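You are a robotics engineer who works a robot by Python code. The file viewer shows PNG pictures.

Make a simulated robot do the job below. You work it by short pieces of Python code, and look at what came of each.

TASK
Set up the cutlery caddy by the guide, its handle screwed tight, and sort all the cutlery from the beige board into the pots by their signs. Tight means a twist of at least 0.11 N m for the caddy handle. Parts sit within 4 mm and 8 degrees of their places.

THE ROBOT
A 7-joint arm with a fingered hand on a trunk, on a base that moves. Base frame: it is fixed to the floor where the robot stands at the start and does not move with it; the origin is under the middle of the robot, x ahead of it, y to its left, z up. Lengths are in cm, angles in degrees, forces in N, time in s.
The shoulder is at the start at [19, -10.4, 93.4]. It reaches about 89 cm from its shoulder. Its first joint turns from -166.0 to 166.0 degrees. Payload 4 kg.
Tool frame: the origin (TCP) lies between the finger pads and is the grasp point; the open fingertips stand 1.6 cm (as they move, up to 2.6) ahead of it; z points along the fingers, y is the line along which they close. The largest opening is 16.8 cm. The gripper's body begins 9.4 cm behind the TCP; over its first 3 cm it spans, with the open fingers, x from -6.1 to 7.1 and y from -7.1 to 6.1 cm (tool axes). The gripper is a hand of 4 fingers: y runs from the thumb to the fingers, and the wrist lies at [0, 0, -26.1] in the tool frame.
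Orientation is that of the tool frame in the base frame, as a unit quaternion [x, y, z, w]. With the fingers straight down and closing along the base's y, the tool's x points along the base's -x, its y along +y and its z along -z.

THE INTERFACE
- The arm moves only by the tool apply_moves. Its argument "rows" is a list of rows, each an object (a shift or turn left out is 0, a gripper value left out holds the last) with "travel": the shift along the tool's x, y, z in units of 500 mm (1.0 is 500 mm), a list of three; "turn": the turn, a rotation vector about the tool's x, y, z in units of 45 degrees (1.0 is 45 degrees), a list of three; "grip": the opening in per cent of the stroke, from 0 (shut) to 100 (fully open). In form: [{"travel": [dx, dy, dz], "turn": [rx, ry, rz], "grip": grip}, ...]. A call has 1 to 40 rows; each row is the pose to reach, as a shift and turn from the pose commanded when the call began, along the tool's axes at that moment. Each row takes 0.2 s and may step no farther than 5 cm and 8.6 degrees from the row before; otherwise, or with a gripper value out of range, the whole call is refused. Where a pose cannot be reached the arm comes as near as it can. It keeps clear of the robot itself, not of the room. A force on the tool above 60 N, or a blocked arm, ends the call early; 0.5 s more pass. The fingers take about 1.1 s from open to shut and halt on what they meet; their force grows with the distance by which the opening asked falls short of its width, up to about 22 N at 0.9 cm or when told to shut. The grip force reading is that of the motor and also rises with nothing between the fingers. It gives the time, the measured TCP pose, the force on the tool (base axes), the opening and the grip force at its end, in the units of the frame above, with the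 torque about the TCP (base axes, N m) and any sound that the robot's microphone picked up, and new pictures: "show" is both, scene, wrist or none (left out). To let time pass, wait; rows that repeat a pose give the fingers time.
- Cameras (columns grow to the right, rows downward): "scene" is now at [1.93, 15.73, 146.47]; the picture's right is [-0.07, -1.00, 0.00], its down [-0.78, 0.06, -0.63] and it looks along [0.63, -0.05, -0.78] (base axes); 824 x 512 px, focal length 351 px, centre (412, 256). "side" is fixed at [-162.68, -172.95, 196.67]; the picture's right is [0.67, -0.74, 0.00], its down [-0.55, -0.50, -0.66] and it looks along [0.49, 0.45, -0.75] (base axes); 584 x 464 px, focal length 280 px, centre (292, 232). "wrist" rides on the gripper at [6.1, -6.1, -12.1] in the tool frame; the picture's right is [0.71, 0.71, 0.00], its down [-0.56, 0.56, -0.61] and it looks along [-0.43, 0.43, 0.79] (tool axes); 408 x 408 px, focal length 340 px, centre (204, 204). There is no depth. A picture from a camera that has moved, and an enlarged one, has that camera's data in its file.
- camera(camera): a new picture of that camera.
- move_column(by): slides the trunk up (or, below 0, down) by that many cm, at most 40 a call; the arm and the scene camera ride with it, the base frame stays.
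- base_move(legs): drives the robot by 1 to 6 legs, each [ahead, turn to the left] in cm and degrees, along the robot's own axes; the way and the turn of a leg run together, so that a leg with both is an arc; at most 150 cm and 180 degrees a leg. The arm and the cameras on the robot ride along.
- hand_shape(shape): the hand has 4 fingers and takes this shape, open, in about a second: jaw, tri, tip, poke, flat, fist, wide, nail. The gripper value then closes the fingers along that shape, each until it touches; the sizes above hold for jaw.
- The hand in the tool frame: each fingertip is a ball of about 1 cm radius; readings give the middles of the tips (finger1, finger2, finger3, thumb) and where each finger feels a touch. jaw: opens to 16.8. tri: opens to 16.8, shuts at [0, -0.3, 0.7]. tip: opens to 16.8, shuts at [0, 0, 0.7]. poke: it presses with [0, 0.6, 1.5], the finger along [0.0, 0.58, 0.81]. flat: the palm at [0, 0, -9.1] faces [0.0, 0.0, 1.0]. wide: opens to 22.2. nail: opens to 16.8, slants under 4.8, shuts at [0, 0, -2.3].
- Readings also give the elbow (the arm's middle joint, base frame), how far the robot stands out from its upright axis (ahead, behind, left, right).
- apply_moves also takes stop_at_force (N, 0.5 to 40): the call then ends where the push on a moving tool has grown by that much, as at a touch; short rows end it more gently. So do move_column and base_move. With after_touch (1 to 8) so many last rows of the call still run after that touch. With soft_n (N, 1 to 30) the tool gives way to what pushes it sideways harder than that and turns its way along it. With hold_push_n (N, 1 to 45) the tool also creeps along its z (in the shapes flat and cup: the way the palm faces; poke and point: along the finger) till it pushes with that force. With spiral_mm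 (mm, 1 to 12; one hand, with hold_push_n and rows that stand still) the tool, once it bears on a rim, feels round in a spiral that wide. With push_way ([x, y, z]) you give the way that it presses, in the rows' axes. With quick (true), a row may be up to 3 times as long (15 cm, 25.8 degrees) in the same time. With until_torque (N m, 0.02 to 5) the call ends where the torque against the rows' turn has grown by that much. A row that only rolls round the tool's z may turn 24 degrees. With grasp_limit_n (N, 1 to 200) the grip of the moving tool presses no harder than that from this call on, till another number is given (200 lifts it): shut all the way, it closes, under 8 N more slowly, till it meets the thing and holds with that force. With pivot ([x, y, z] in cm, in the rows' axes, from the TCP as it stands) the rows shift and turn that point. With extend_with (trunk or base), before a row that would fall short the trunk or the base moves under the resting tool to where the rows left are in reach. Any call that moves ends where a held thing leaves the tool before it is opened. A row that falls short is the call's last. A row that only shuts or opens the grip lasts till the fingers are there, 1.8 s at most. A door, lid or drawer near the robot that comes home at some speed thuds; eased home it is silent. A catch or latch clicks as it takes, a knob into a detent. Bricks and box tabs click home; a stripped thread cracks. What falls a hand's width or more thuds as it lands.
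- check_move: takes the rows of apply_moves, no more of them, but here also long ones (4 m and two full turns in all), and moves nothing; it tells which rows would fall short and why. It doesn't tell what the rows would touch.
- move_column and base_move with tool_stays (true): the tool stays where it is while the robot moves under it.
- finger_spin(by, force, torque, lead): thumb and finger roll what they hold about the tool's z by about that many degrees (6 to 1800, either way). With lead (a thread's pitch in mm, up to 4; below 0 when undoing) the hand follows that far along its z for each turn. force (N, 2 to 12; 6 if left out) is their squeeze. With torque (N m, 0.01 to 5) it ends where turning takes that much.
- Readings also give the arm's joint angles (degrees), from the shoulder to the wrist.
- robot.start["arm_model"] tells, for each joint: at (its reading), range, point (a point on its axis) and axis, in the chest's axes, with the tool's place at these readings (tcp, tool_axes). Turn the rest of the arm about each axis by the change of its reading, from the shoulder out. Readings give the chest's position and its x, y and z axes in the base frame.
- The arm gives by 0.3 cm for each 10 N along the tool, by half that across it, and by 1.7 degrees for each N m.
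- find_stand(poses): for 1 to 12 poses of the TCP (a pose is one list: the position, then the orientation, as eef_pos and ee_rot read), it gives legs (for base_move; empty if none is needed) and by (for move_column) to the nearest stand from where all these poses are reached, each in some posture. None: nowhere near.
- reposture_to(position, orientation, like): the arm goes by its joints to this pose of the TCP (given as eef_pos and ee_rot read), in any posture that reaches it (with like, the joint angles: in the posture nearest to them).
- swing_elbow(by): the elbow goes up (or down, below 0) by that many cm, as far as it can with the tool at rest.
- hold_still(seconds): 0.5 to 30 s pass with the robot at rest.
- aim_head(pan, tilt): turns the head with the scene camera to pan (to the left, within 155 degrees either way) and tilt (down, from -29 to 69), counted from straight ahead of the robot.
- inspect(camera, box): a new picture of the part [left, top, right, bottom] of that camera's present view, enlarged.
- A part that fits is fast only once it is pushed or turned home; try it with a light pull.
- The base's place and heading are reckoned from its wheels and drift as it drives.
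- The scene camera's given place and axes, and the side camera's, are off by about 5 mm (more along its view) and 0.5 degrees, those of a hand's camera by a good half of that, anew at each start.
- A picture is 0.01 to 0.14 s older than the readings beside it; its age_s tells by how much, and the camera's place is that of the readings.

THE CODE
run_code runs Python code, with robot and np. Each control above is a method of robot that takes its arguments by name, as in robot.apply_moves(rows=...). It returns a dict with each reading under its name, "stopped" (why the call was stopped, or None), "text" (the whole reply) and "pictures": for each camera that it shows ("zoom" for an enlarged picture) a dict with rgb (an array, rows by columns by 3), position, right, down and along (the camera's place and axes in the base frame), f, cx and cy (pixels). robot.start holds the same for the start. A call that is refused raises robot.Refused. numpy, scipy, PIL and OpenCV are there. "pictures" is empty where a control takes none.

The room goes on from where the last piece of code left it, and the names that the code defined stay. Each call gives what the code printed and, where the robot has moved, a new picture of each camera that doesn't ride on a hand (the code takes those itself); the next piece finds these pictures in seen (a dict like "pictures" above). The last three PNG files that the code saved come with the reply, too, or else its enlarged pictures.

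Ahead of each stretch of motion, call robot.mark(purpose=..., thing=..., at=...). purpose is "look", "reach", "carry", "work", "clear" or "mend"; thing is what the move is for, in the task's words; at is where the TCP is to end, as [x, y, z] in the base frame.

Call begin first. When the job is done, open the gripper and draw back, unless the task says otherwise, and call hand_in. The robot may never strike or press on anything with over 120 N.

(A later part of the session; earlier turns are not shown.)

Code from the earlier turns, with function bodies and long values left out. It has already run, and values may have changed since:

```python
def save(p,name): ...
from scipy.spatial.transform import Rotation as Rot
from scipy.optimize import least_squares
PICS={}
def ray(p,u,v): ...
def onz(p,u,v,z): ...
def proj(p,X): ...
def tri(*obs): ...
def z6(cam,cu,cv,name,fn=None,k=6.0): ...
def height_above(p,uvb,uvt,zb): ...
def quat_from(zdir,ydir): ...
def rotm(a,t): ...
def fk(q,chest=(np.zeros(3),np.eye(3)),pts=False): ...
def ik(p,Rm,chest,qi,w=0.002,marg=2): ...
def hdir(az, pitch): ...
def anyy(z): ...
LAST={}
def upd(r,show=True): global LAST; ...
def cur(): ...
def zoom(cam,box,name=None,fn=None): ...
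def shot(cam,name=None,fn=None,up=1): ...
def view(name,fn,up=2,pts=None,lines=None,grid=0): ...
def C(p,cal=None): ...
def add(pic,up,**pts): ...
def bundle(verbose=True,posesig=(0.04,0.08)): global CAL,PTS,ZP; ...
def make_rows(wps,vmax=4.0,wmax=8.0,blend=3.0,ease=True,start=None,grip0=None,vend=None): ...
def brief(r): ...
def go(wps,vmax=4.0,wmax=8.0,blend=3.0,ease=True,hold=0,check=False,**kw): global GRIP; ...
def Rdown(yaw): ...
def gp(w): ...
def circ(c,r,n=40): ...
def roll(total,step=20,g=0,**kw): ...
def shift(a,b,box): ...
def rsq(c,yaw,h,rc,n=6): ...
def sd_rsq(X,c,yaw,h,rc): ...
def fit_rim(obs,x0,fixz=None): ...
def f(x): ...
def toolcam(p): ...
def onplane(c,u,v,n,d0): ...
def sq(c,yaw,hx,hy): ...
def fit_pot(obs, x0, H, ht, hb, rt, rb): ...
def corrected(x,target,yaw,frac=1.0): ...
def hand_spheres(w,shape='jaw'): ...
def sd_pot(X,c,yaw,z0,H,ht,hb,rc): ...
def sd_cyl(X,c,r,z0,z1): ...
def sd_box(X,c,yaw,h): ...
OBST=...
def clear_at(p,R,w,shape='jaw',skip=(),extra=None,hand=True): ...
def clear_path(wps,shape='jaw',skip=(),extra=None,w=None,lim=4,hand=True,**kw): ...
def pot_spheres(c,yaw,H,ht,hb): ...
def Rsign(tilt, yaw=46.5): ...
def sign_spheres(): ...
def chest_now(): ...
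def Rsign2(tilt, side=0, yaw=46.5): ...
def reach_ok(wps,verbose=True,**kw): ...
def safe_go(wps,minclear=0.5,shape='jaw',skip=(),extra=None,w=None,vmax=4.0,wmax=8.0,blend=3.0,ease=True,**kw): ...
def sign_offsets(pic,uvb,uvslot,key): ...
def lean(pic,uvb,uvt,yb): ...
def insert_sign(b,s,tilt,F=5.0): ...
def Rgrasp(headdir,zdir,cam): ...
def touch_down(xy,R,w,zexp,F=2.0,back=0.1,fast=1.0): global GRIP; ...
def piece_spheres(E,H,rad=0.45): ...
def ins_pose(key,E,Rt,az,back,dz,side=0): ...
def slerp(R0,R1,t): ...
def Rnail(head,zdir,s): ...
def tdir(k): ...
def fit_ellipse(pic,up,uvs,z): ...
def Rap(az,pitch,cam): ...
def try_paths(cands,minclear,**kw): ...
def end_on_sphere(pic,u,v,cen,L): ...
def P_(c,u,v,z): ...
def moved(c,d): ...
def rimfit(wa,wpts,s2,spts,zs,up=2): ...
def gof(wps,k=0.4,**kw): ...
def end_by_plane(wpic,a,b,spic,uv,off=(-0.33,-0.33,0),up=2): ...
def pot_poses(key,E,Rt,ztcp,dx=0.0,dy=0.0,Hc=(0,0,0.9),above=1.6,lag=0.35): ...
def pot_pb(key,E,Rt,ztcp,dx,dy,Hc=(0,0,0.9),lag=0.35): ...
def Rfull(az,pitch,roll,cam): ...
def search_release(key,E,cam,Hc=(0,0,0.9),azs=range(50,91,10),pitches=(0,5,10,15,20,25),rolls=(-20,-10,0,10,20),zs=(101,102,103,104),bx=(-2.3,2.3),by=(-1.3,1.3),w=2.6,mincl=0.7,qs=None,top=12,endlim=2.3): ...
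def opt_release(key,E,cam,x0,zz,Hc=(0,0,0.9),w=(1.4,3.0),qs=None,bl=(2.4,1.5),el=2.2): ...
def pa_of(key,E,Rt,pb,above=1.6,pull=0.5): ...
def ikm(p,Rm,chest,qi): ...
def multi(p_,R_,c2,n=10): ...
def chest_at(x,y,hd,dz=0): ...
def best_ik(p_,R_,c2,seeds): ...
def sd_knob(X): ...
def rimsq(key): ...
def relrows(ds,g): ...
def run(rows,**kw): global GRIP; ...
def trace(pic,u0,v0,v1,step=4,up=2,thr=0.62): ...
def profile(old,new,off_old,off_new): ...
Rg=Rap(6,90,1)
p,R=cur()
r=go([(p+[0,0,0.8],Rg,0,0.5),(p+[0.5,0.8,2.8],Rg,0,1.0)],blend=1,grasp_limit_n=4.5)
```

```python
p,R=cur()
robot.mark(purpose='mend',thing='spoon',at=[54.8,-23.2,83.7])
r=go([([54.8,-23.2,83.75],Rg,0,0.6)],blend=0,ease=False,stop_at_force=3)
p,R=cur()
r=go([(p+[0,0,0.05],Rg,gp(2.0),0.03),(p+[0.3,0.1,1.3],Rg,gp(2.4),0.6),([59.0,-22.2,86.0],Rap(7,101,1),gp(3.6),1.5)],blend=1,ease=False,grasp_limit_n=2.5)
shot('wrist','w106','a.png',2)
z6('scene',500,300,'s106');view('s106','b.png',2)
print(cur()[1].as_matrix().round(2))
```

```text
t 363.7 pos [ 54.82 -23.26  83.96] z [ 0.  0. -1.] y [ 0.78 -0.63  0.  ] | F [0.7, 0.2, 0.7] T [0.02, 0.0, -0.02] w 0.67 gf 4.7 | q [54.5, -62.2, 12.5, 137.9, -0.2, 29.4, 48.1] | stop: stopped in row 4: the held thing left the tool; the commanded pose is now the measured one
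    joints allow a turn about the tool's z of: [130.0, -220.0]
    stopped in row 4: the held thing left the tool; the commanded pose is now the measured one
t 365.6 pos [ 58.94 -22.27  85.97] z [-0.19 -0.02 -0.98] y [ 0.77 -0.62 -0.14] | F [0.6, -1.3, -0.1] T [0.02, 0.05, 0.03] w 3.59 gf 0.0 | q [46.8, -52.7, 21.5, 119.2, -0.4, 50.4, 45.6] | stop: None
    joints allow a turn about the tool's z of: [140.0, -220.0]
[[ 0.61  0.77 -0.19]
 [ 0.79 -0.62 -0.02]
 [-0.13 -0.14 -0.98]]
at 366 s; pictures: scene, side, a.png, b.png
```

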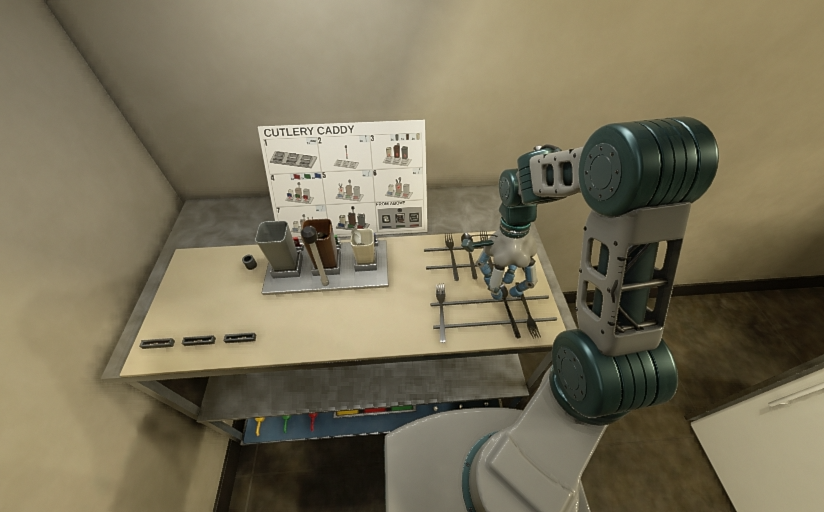

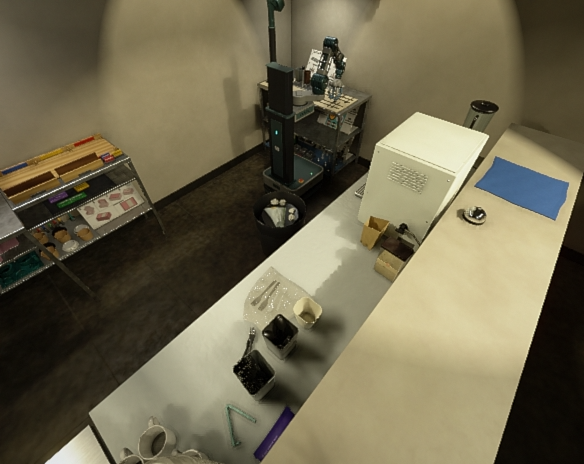

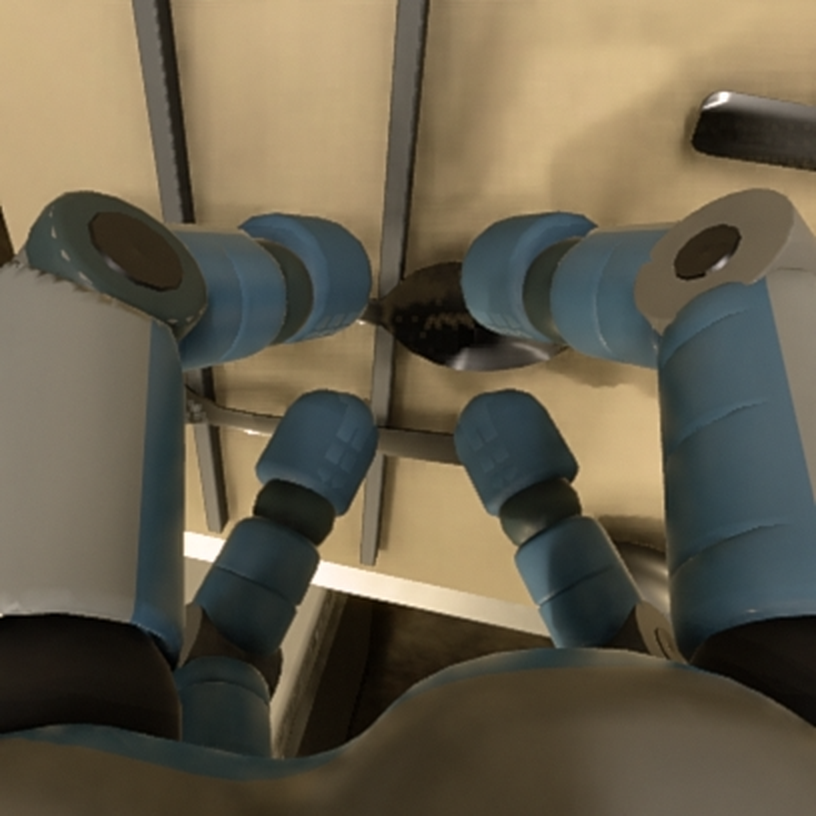

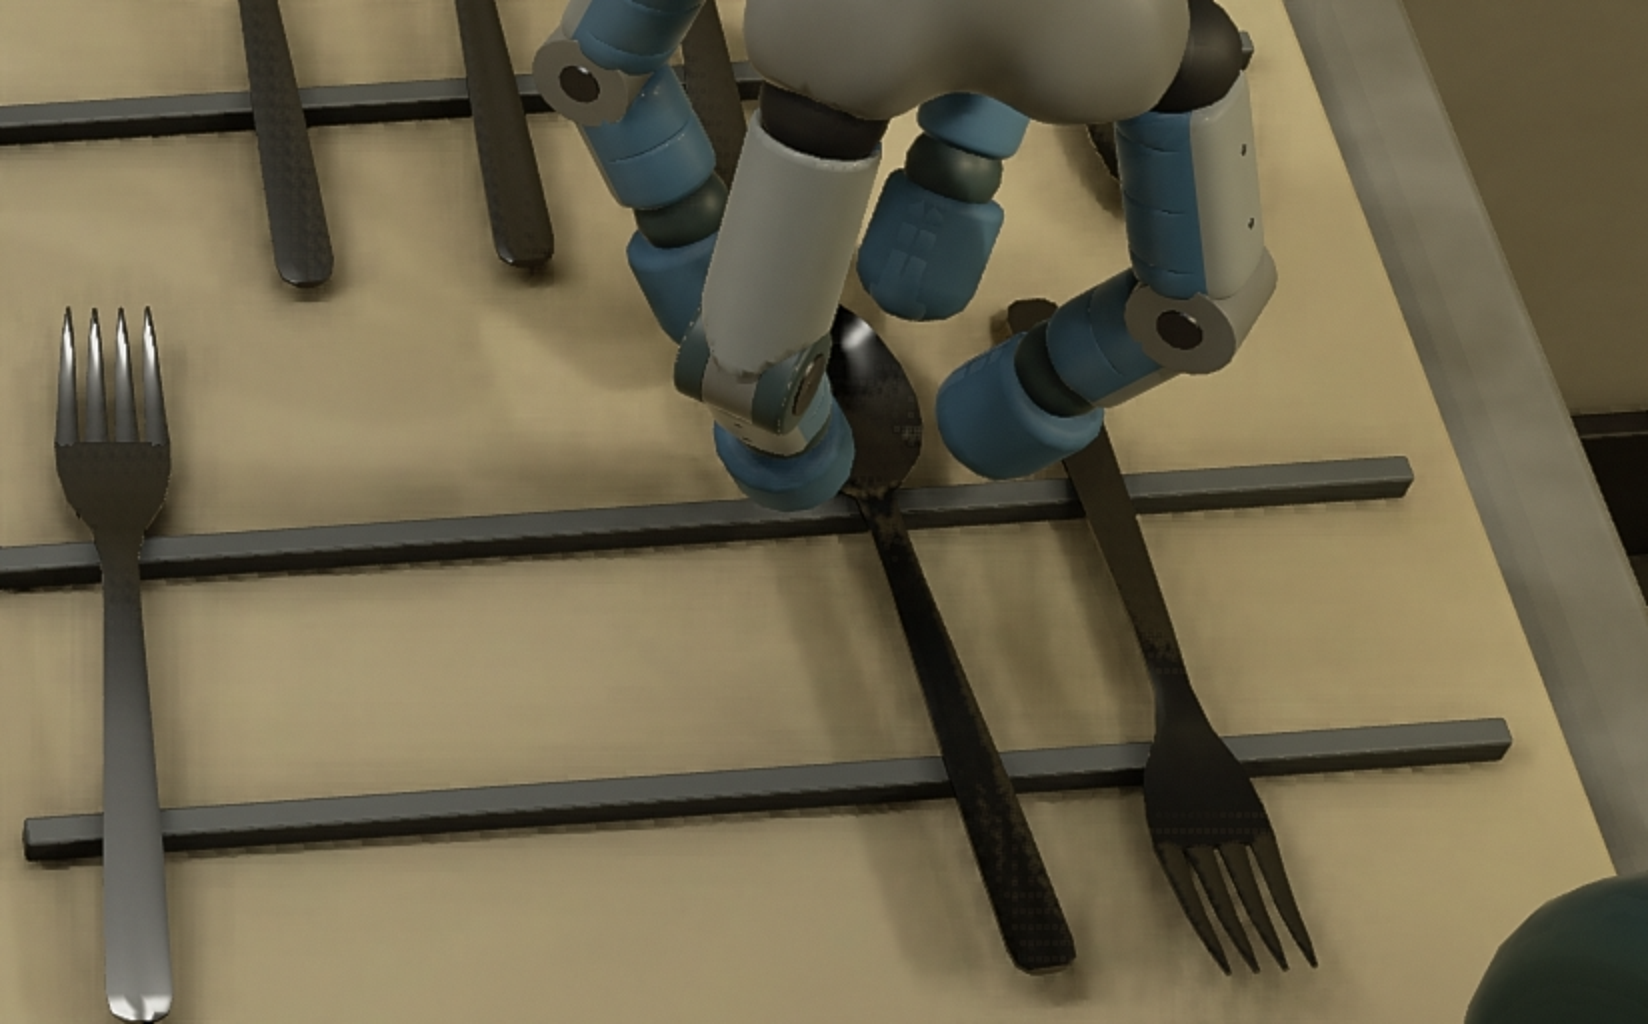

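```python
zoom('wrist',[170,100,300,230],'w106a');view('w106a','a.png',2)
```

```text
at 366 s; pictures: a.png
```

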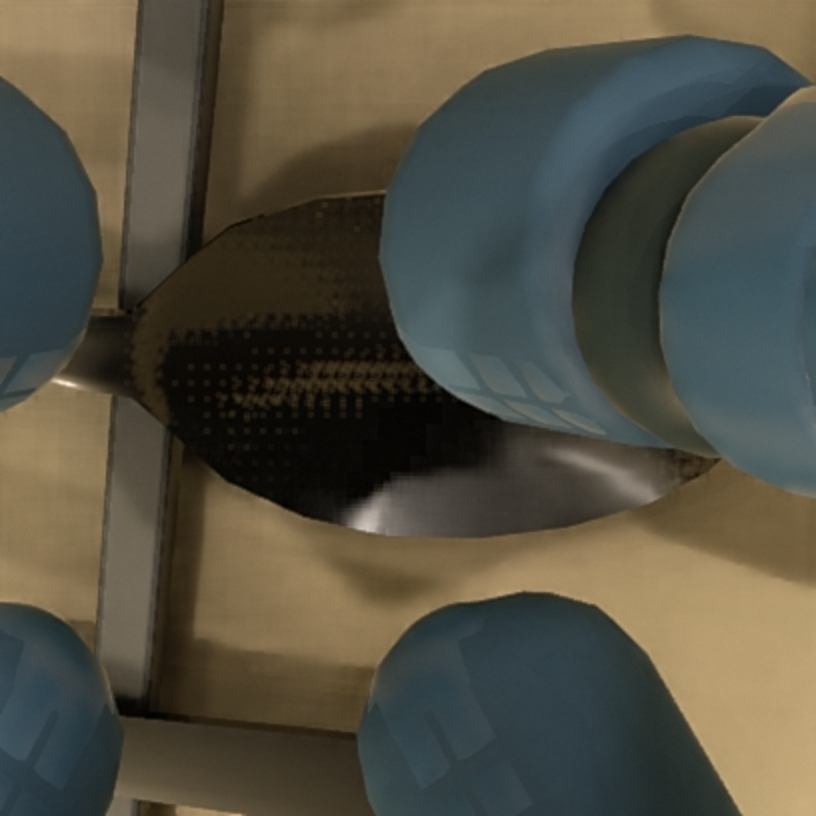

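```python
# outline of the bowl in its own frame, from the first spoon's picture
_w=C(PICS['w76a']);_p=np.array([onz(_w,u/2,v/2,82.4)[:2] for u,v in[(374,87),(400,90),(470,124),(526,192),(569,278),(592,372),(594,460),(580,545),(540,615),(440,707)]])-[48.68,-12.84]
_a=np.radians(179.2);_l=_p@[np.cos(_a),np.sin(_a)];_t=np.abs(_p@[-np.sin(_a),np.cos(_a)]);print(np.c_[_l,_t].round(2).tolist())
OUT=np.r_[np.c_[_l,_t],np.c_[_l,-_t][::-1]]
def dpoly(P,poly):
    A=poly;B=np.roll(poly,-1,0);d=B-A;t=np.clip(((P[:,None]-A)*d).sum(2)/((d*d).sum(1)+1e-9),0,1);return np.linalg.norm(P[:,None]-A-t[...,None]*d,axis=2).min(1)
def fit_bowl(obs,x0,wz=0.05):
    def f(x):
        Rb=Rot.from_euler('ZYX',[x[3],x[4],x[5]],degrees=True);n=Rb.apply([0,0,1]);r_=[]
        for c_,pts in obs:
            Q=[]
            for u,v in pts:
                o,d=ray(c_,u/2,v/2);X=o+d*((x[:3]-o)@n)/(d@n);Q.append(Rb.inv().apply(X-x[:3])[:2])
            r_+=list(dpoly(np.array(Q),OUT))
        return np.r_[r_,(x[2]-x0[2])*wz,(x[3]-x0[3])*0.05,x[4]*0.01,x[5]*0.01]
    s=least_squares(f,np.r_[x0,0,0]);print('bowl',s.x.round(2),'rms',round(float(np.sqrt((s.fun**2).mean())),3));return s.x
w0=C(PICS['w106']);sc=C(PICS['s106']);wa=C(PICS['w106a'])
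off=P_(w0,693,127,82.05)-P_(sc,527,265,82.05);print(off,'rail',P_(wa,178,330,81.95),P_(moved(sc,off),700,500,81.95))
s2=moved(sc,off);a,b=P_(s2,1045,968,82.0),P_(s2,880,505,82.25);azC=np.degrees(np.arctan2(*(b-a)[1::-1]));print(a,b,azC)
wp=[(385,191),(310,202),(230,226),(135,310),(135,402),(225,481),(300,516),(380,535),(470,538),(560,528),(640,507),(690,481),(718,459)]
sp=[(840,305),(880,335),(912,385),(922,430),(917,460),(895,492)]
xb=fit_bowl([(wa,wp),(s2,sp)],[60.1,-22.3,82.2,azC])
```

```text
[[2.75, 0.01], [2.73, 0.17], [2.47, 0.67], [1.96, 1.08], [1.28, 1.41], [0.51, 1.6], [-0.25, 1.64], [-1.03, 1.54], [-1.69, 1.23], [-2.61, 0.39]]
[-0.08 -0.3   0.  ] rail [ 57.77 -22.8   81.95] [ 57.72 -19.7   81.95]
[ 47.36 -24.16  82.  ] [ 57.25 -23.17  82.25] 5.750044614873916
bowl [ 59.95 -22.8   81.9    6.52   2.03  -3.65] rms 0.057
at 366 s; pictures: none, as the robot has not moved
```

```python
rw1,rw2=P_(wa,178,330,81.95),P_(wa,146,690,81.95);print('rail far top edge, wrist',rw1,rw2,' scene',P_(sc,930,487,81.95),P_(sc,700,499,81.95))
for z_ in(82.1,82.3,82.5): print(z_,P_(wa,135,356,z_),P_(sc,878,497,z_))
for z_ in(82.15,82.3): xb=fit_bowl([(wa,wp)],[60.0,-22.6,z_,5.7],wz=5)
```

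```text
rail far top edge, wrist [ 57.77 -22.8   81.95] [ 57.89 -26.82  81.95]  scene [ 57.88 -24.06  81.95] [ 57.83 -19.4   81.95]
82.1 [ 57.45 -23.05  82.1 ] [ 57.61 -22.92  82.1 ]
82.3 [ 57.48 -22.93  82.3 ] [ 57.49 -22.85  82.3 ]
82.5 [ 57.51 -22.81  82.5 ] [ 57.37 -22.78  82.5 ]
bowl [ 59.99 -22.6   82.15   6.15   5.31  -0.89] rms 0.026
bowl [ 60.01 -22.5   82.3    6.14   5.97  -0.22] rms 0.028
at 366 s; pictures: none, as the robot has not moved
```

```python
def press_on(cen,Rg,w,F=1.8,start=1.1,over=0.35,w0=None):
    zd=Rg.apply([0,0,1]);p0=np.array(cen)-1.55*zd
    wps=[(p0-start*zd,Rg,gp(w),0.9),(p0+over*zd,Rg,gp(w),0.16)]
    r=go(wps,blend=0,ease=False,wmax=4,stop_at_force=F,grasp_limit_n=2.5);print(r['fingertips'],'planned',p0.round(2));return r
Rg=Rap(6,98,1);bC=np.array([60.0,-22.6,82.1])
robot.mark(purpose='mend',thing='spoon',at=[60.2,-22.6,83.6])
r=press_on(bC,Rg,3.0)
zoom('wrist',[110,80,310,280],'w107');view('w107','a.png',2)
z6('scene',500,300,'s107');view('s107','b.png',2)
```

```text
t 369.1 pos [ 60.17 -22.48  83.54] z [-0.14 -0.02 -0.99] y [ 0.77 -0.63 -0.1 ] | F [-0.5, 1.0, 1.7] T [-0.02, -0.01, 0.04] w 3.15 gf 0.1 | q [46.7, -52.4, 25.1, 119.7, 0.3, 43.4, 45.9] | stop: stopped in row 12: the force on the tool changed by as much as was asked; the commanded pose now lies on the row's line, as far along as the tool got
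    touch: [[1.8, 0.22, 1.17], -, -, [-0.4, -2.43, 1.65]]
    joints allow a turn about the tool's z of: [140.0, -220.0]
    stopped in row 12: the force on the tool changed by as much as was asked; the commanded pose now lies on the row's line, as far along as the tool got
[[2.47, -0.03, 0.65], [0.03, 2.46, 0.55], [-2.51, 0.04, 0.59], [0.04, -2.54, 0.69]] planned [ 60.21 -22.58  83.63]
at 369 s; pictures: scene, side, a.png, b.png
```

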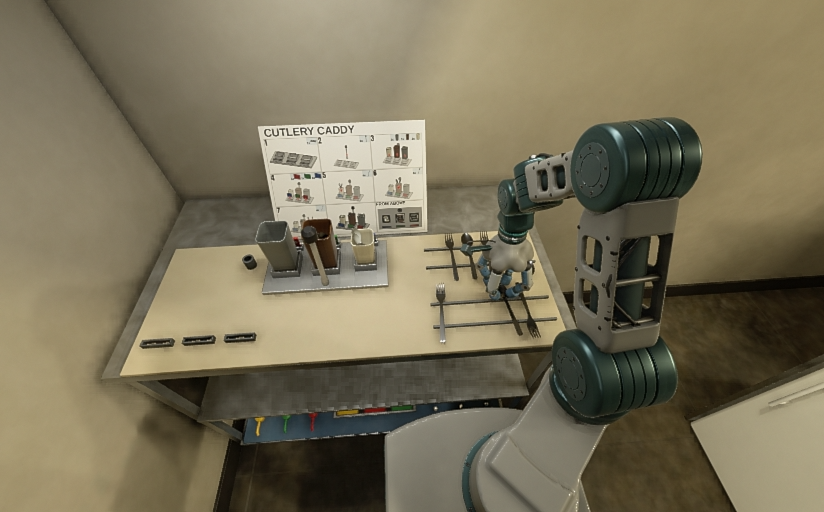

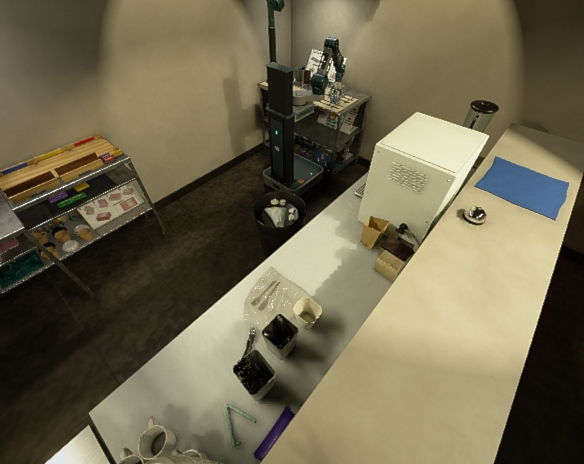

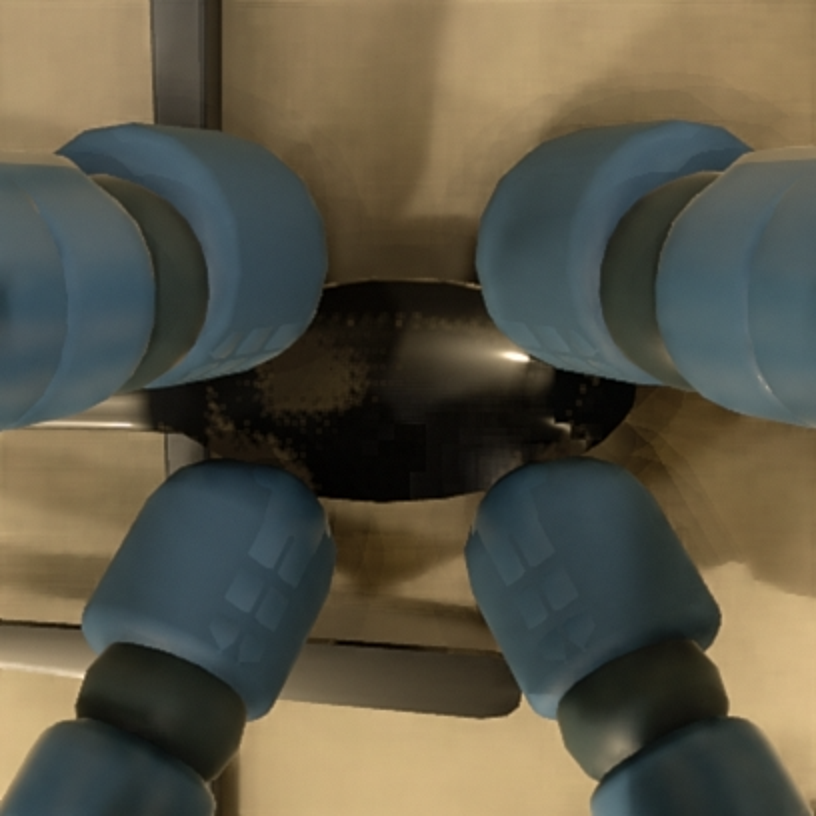

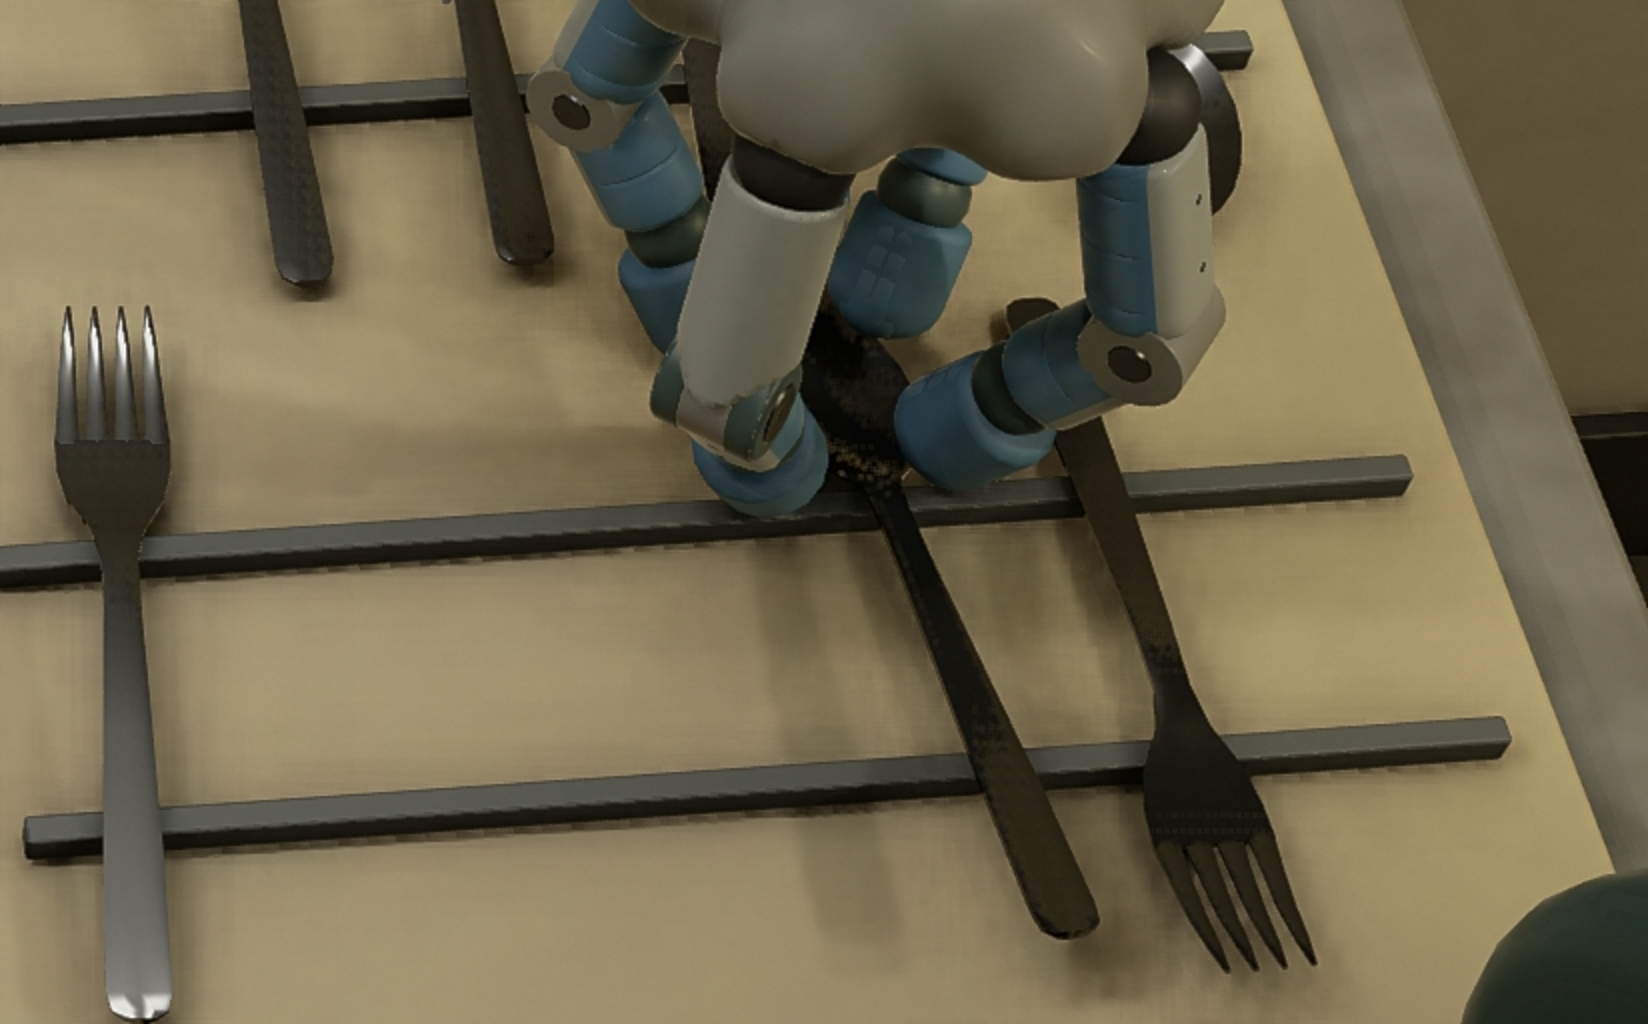

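```python
r=run(relrows([[0,0,0.03],[0,0,0.06],[0,0,0.08]]+[[0,0,0.08]]*4,0),grasp_limit_n=2.5)
zoom('wrist',[110,80,310,280],'w108');view('w108','a.png',2)
z6('scene',500,300,'s108');view('s108','b.png',2)
```

```text
t 370.6 pos [ 60.13 -22.51  83.69] z [-0.14 -0.02 -0.99] y [ 0.77 -0.63 -0.1 ] | F [0.0, 0.3, 1.9] T [-0.06, -0.01, 0.04] w 2.43 gf 2.5 | q [46.8, -52.4, 24.9, 119.7, 0.4, 43.6, 45.8] | stop: None
    mean force: [-0.19, -0.54, 1.62]
    touch: [[1.82, 0.13, 1.42], [0.19, 1.97, 1.47], [-2.25, -0.09, 1.58], [-0.08, -1.73, 1.47]]
    joints allow a turn about the tool's z of: [140.0, -220.0]
[[2.04, 0.03, 0.44], [0.08, 1.87, 0.6], [-2.22, 0.08, 0.67], [0.04, -1.8, 0.61]]
at 371 s; pictures: scene, side, a.png, b.png
```

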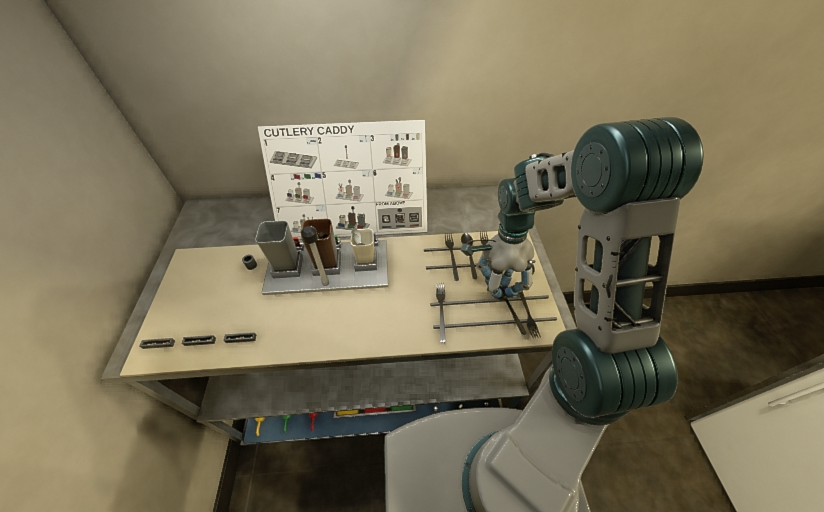

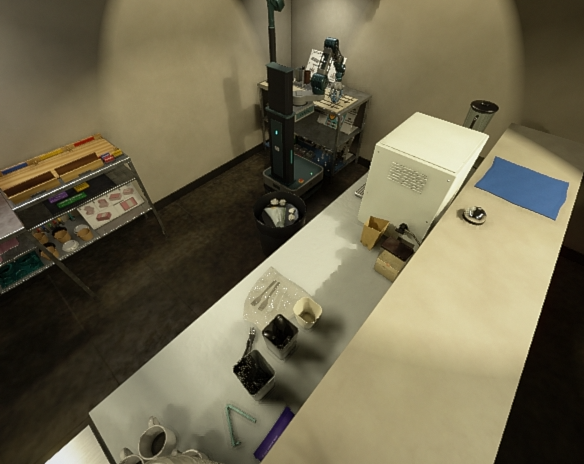

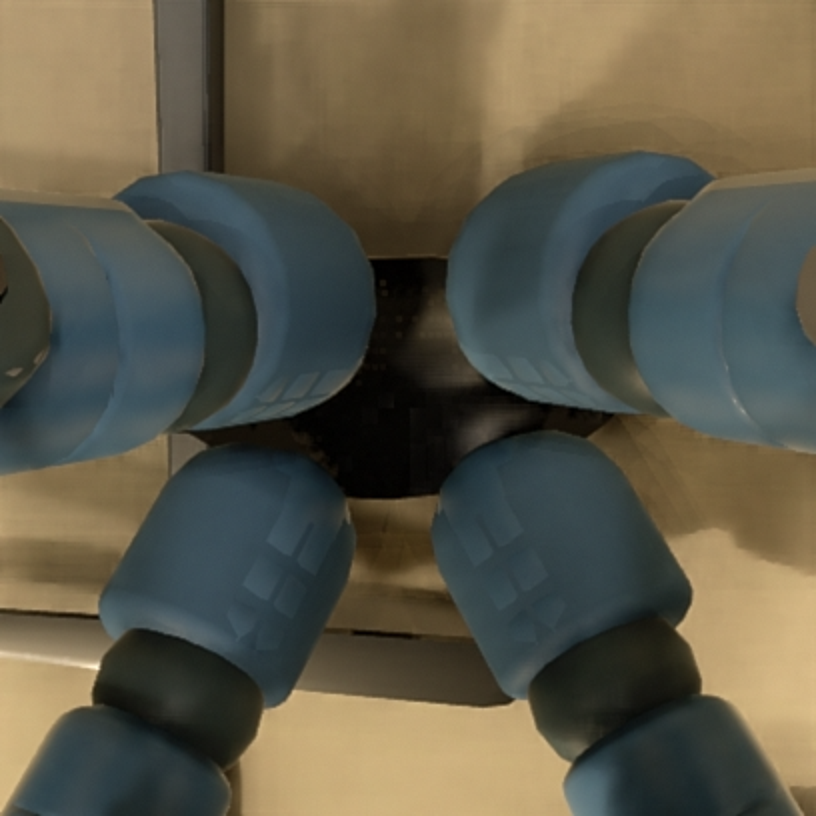

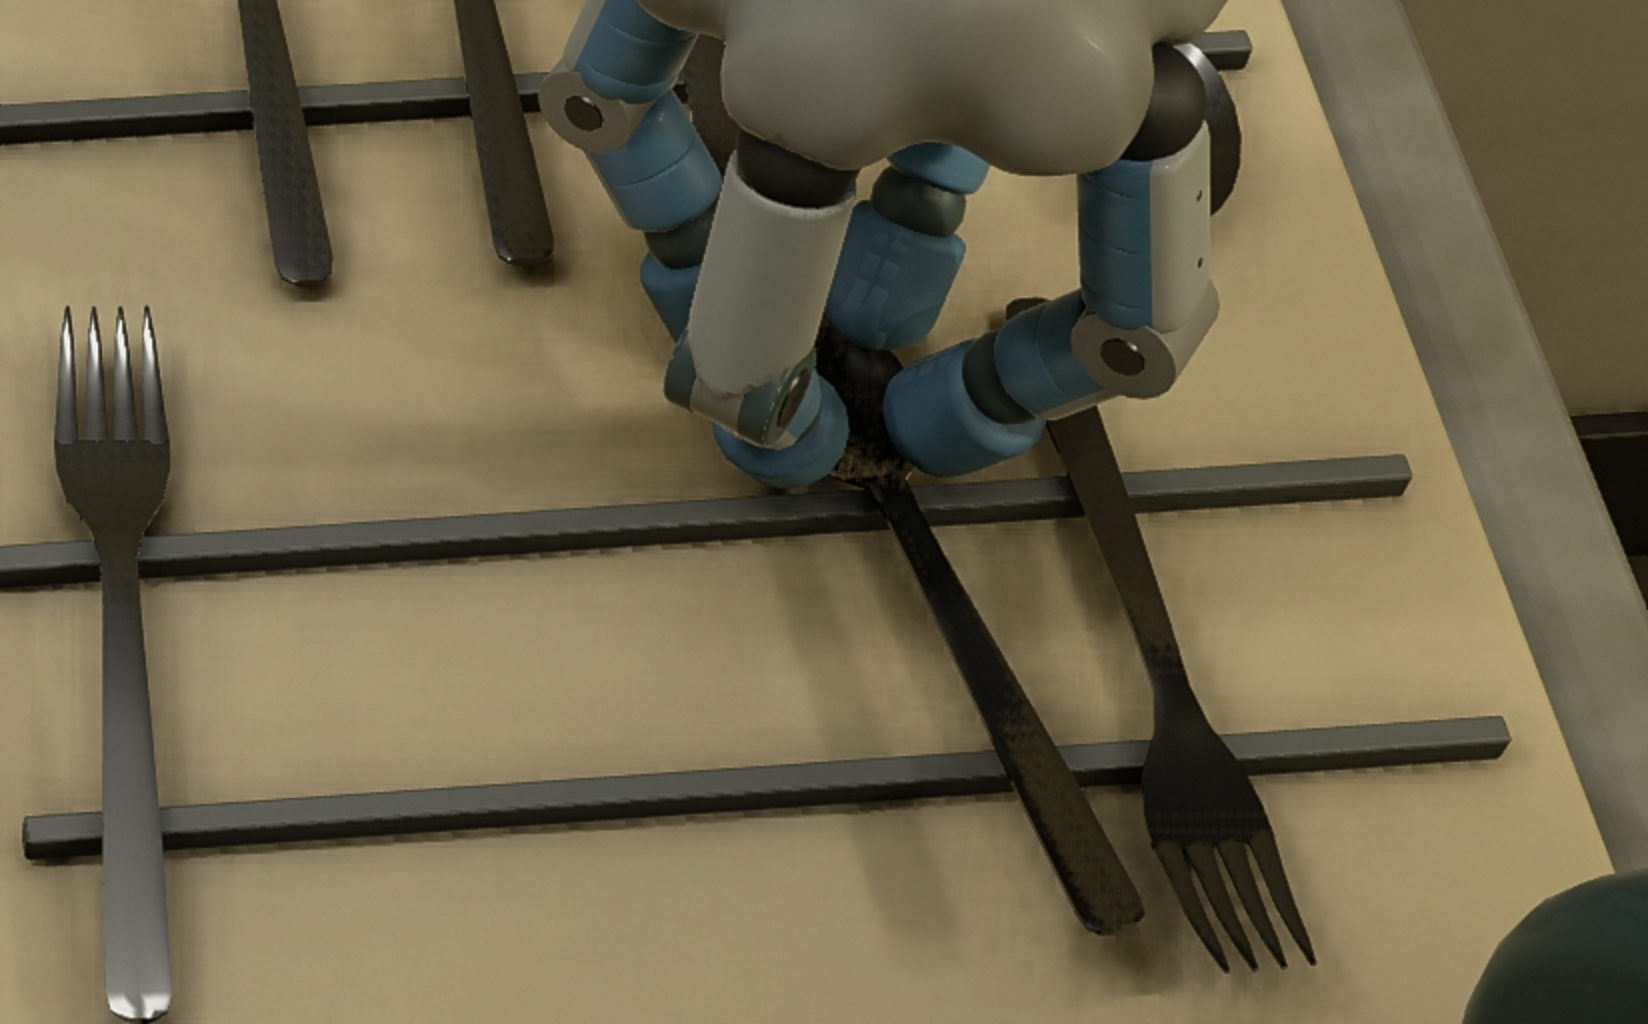

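```python
r=run(relrows([[0,0,0],[0,0,0.03],[0,0,0.06]],0),grasp_limit_n=5)
p,R=cur()
robot.mark(purpose='carry',thing='spoon',at=[70.5,20.5,101.5])
r=go([(p+[0,0,0.7],Rg,0,0.3),(p+[0,0.6,2.3],Rg,0,0.8)],blend=1);print(r['fingertips'])
shot('wrist','w109','a.png',2)
z6('scene',500,300,'s109');view('s109','b.png',2)
```

```text
t 371.6 pos [ 60.13 -22.49  83.68] z [-0.14 -0.03 -0.99] y [ 0.77 -0.63 -0.09] | F [-0.8, 1.3, 0.3] T [0.05, -0.01, 0.0] w 2.33 gf 3.9 | q [46.8, -52.4, 24.8, 119.7, 0.4, 43.6, 45.8] | stop: None
    touch: [[1.98, 0.35, 1.53], [0.03, 1.95, 1.53], [-2.12, -0.14, 1.61], [-0.2, -1.77, 1.5]]
    joints allow a turn about the tool's z of: [140.0, -220.0]
[[2.05, -0.08, 0.46], [-0.02, 1.8, 0.48], [-2.08, 0.02, 0.5], [0.04, -1.8, 0.61]]
t 373.1 pos [ 60.1  -21.83  85.98] z [-0.14 -0.   -0.99] y [ 0.77 -0.63 -0.1 ] | F [-0.2, 0.6, -0.2] T [0.04, 0.02, 0.03] w 2.3 gf 3.5 | q [46.5, -52.1, 20.9, 119.6, -1.0, 47.4, 46.6] | stop: None
    touch: [[2.05, 0.41, 1.48], [0.03, 1.91, 1.51], [-2.05, -0.11, 1.58], [-0.18, -1.8, 1.53]]
    joints allow a turn about the tool's z of: [140.0, -220.0]
[[2.05, -0.08, 0.46], [-0.02, 1.8, 0.48], [-2.08, 0.02, 0.5], [0.04, -1.8, 0.61]]
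at 373 s; pictures: scene, side, a.png, b.png
```

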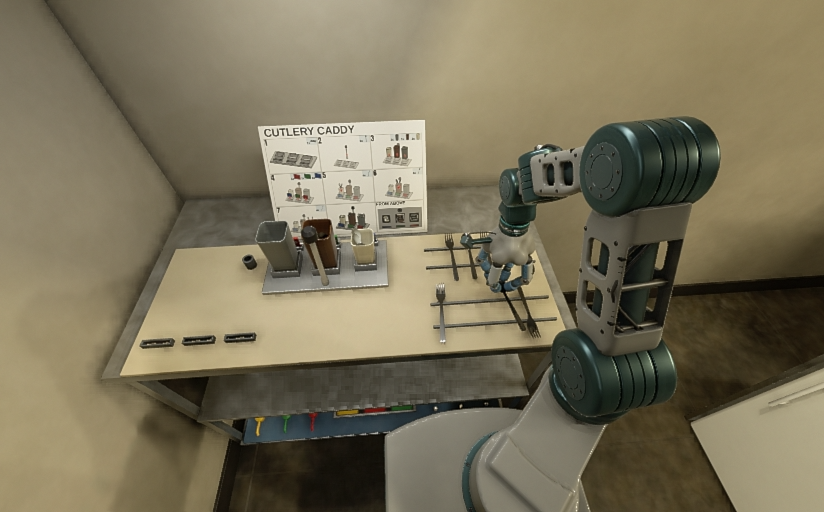

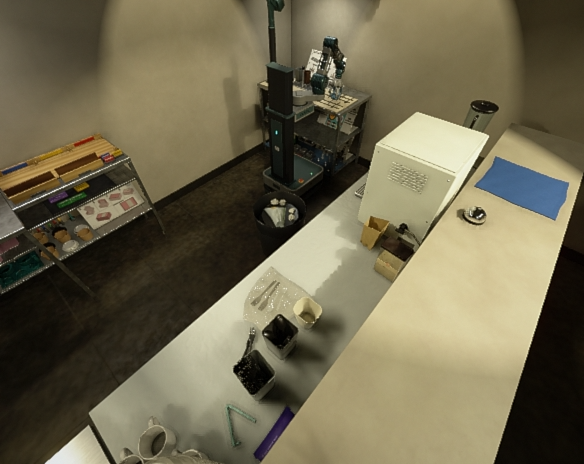

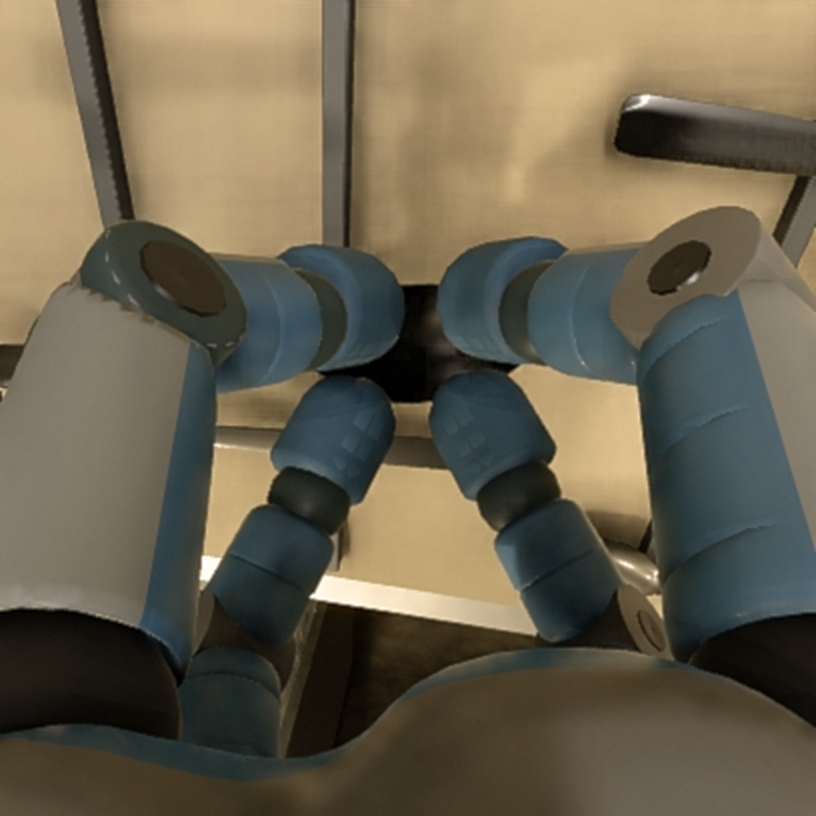

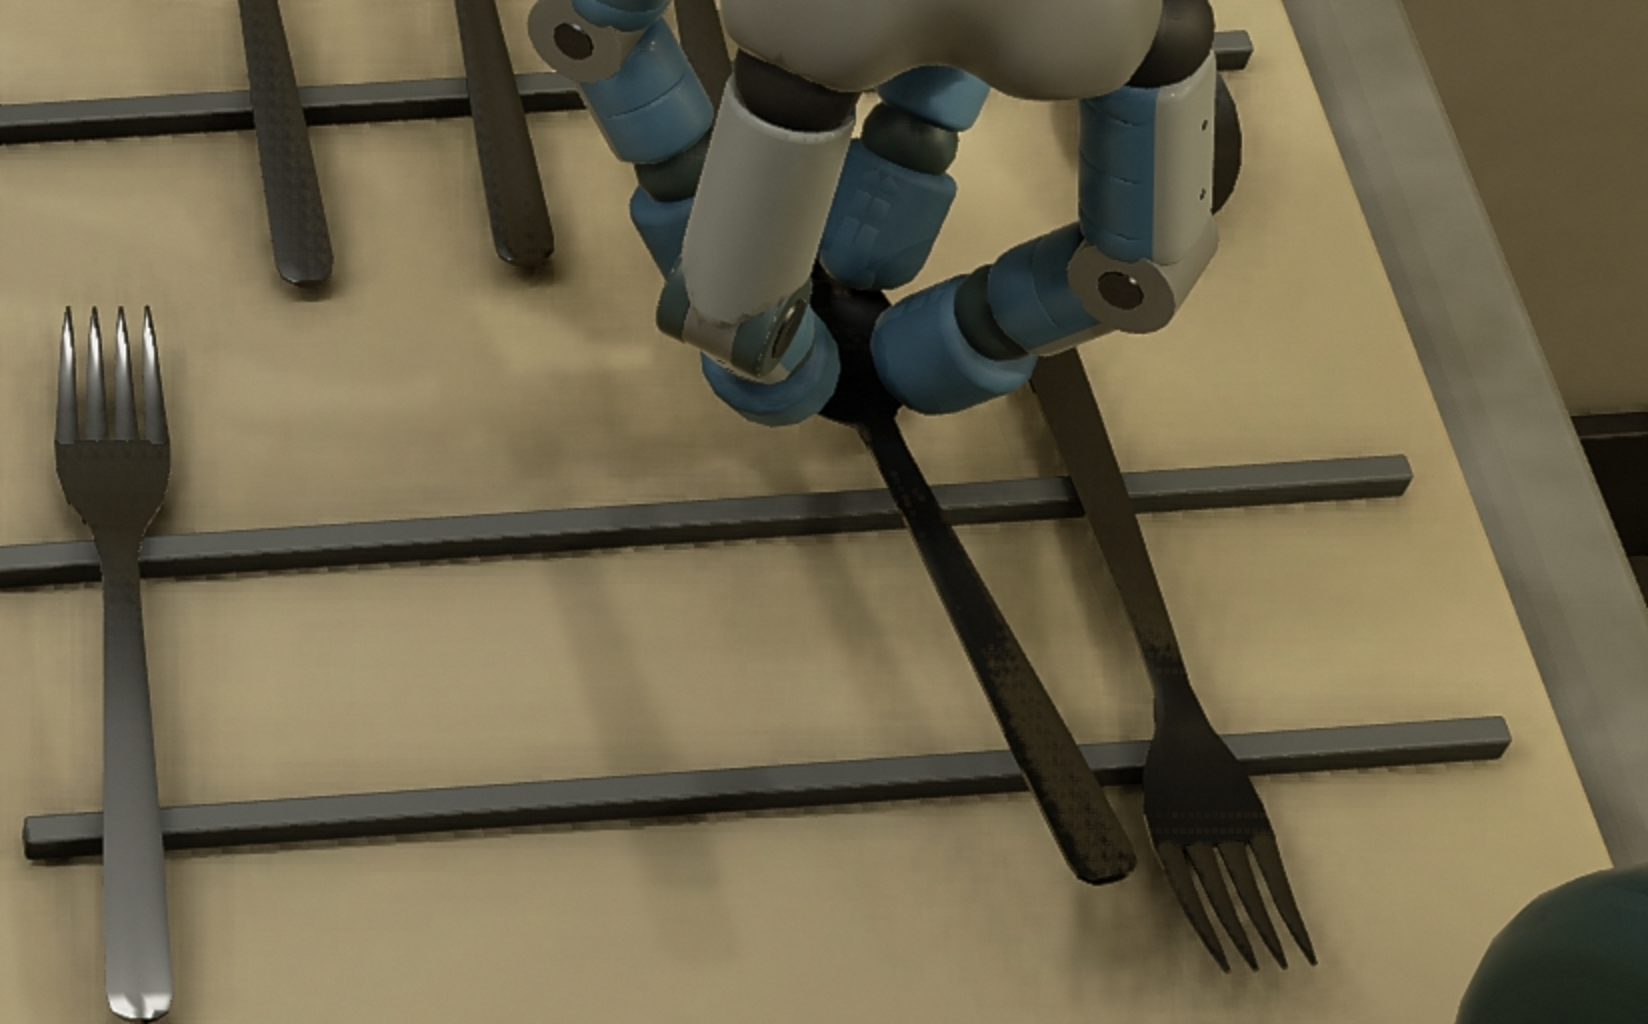

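```python
import inspect as _i
print(cur())
print(OBST.keys())
```

```text
(array([ 60.1 , -21.83,  85.98]), Rotation.from_matrix(array([[ 0.62,  0.77, -0.14],
                            [ 0.78, -0.63, -0.  ],
                            [-0.09, -0.1 , -0.99]])))
dict_keys(['table', 'wall', 'guide', 'rod', 'knob', 'cup', 'plate', 'sockets', 'cream', 'brown', 'grey', 'red', 'green', 'blue', 'tea', 'spoons'])
at 373 s; pictures: none, as the robot has not moved
```

```python
p,R=cur()
sol,D=end_on_sphere('s109',1105/2,880/2,p+R.apply([0,0,1.5]),13.0)
for s in sol: print(s.round(2),R.inv().apply(s-p).round(2))
print(OBST['spoons']);print(OBST['tea'])
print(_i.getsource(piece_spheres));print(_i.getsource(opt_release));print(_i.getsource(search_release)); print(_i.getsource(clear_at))
shot('scene','s110','/tmp/s110.png',up=2)
shot('wrist','w110','/tmp/w110.png',up=2)
print(LAST.get('joints'), [k for k in LAST])
```

```text
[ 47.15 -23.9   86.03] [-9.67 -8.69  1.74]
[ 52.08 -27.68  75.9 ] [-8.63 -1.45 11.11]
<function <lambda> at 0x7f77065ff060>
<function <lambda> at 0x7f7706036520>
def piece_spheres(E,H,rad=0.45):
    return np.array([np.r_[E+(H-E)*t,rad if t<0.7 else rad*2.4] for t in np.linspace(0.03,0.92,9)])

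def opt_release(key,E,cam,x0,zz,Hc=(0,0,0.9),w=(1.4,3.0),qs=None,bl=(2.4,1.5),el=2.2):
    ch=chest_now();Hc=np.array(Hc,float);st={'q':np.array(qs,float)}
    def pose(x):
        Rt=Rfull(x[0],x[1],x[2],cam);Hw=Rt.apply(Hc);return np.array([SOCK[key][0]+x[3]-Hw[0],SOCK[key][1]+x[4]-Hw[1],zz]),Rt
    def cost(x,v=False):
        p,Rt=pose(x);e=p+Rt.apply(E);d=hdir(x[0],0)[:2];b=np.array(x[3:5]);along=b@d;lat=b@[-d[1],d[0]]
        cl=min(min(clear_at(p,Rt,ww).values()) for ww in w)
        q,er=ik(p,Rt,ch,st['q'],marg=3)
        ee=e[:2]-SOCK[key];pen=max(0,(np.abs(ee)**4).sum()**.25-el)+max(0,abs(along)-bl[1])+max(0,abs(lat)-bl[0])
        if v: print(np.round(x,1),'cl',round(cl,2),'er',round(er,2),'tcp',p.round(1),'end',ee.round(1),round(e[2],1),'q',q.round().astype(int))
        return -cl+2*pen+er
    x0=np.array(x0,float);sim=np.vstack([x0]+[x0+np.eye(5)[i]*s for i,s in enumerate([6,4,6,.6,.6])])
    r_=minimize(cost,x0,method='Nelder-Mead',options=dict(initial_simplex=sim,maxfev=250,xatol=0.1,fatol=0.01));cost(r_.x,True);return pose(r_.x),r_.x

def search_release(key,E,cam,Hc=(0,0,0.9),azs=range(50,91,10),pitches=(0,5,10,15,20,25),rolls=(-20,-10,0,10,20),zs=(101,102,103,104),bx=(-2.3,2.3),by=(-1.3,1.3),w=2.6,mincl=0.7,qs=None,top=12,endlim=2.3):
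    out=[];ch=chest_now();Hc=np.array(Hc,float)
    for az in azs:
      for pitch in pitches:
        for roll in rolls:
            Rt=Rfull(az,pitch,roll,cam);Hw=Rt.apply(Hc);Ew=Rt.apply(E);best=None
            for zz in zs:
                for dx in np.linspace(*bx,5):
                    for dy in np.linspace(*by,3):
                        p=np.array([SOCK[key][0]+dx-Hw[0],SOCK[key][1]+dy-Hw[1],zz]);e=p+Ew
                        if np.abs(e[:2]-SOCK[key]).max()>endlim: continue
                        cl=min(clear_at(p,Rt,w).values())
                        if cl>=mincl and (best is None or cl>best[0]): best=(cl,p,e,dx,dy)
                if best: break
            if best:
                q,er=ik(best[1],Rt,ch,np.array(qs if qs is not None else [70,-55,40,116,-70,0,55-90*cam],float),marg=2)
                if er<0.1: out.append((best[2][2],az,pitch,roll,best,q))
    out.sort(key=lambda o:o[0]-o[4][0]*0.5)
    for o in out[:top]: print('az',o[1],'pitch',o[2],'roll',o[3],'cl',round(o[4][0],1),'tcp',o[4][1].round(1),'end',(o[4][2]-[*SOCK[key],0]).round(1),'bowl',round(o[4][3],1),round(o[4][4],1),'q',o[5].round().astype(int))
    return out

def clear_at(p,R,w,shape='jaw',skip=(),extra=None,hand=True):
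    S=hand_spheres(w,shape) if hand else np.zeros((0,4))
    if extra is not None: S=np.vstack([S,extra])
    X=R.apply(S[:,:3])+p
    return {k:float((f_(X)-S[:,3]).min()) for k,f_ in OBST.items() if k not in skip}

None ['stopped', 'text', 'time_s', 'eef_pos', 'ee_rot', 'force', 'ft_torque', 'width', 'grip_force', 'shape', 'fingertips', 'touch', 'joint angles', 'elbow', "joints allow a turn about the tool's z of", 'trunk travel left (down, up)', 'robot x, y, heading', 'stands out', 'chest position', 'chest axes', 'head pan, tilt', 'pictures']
at 373 s; pictures: s110.png, w110.png
```

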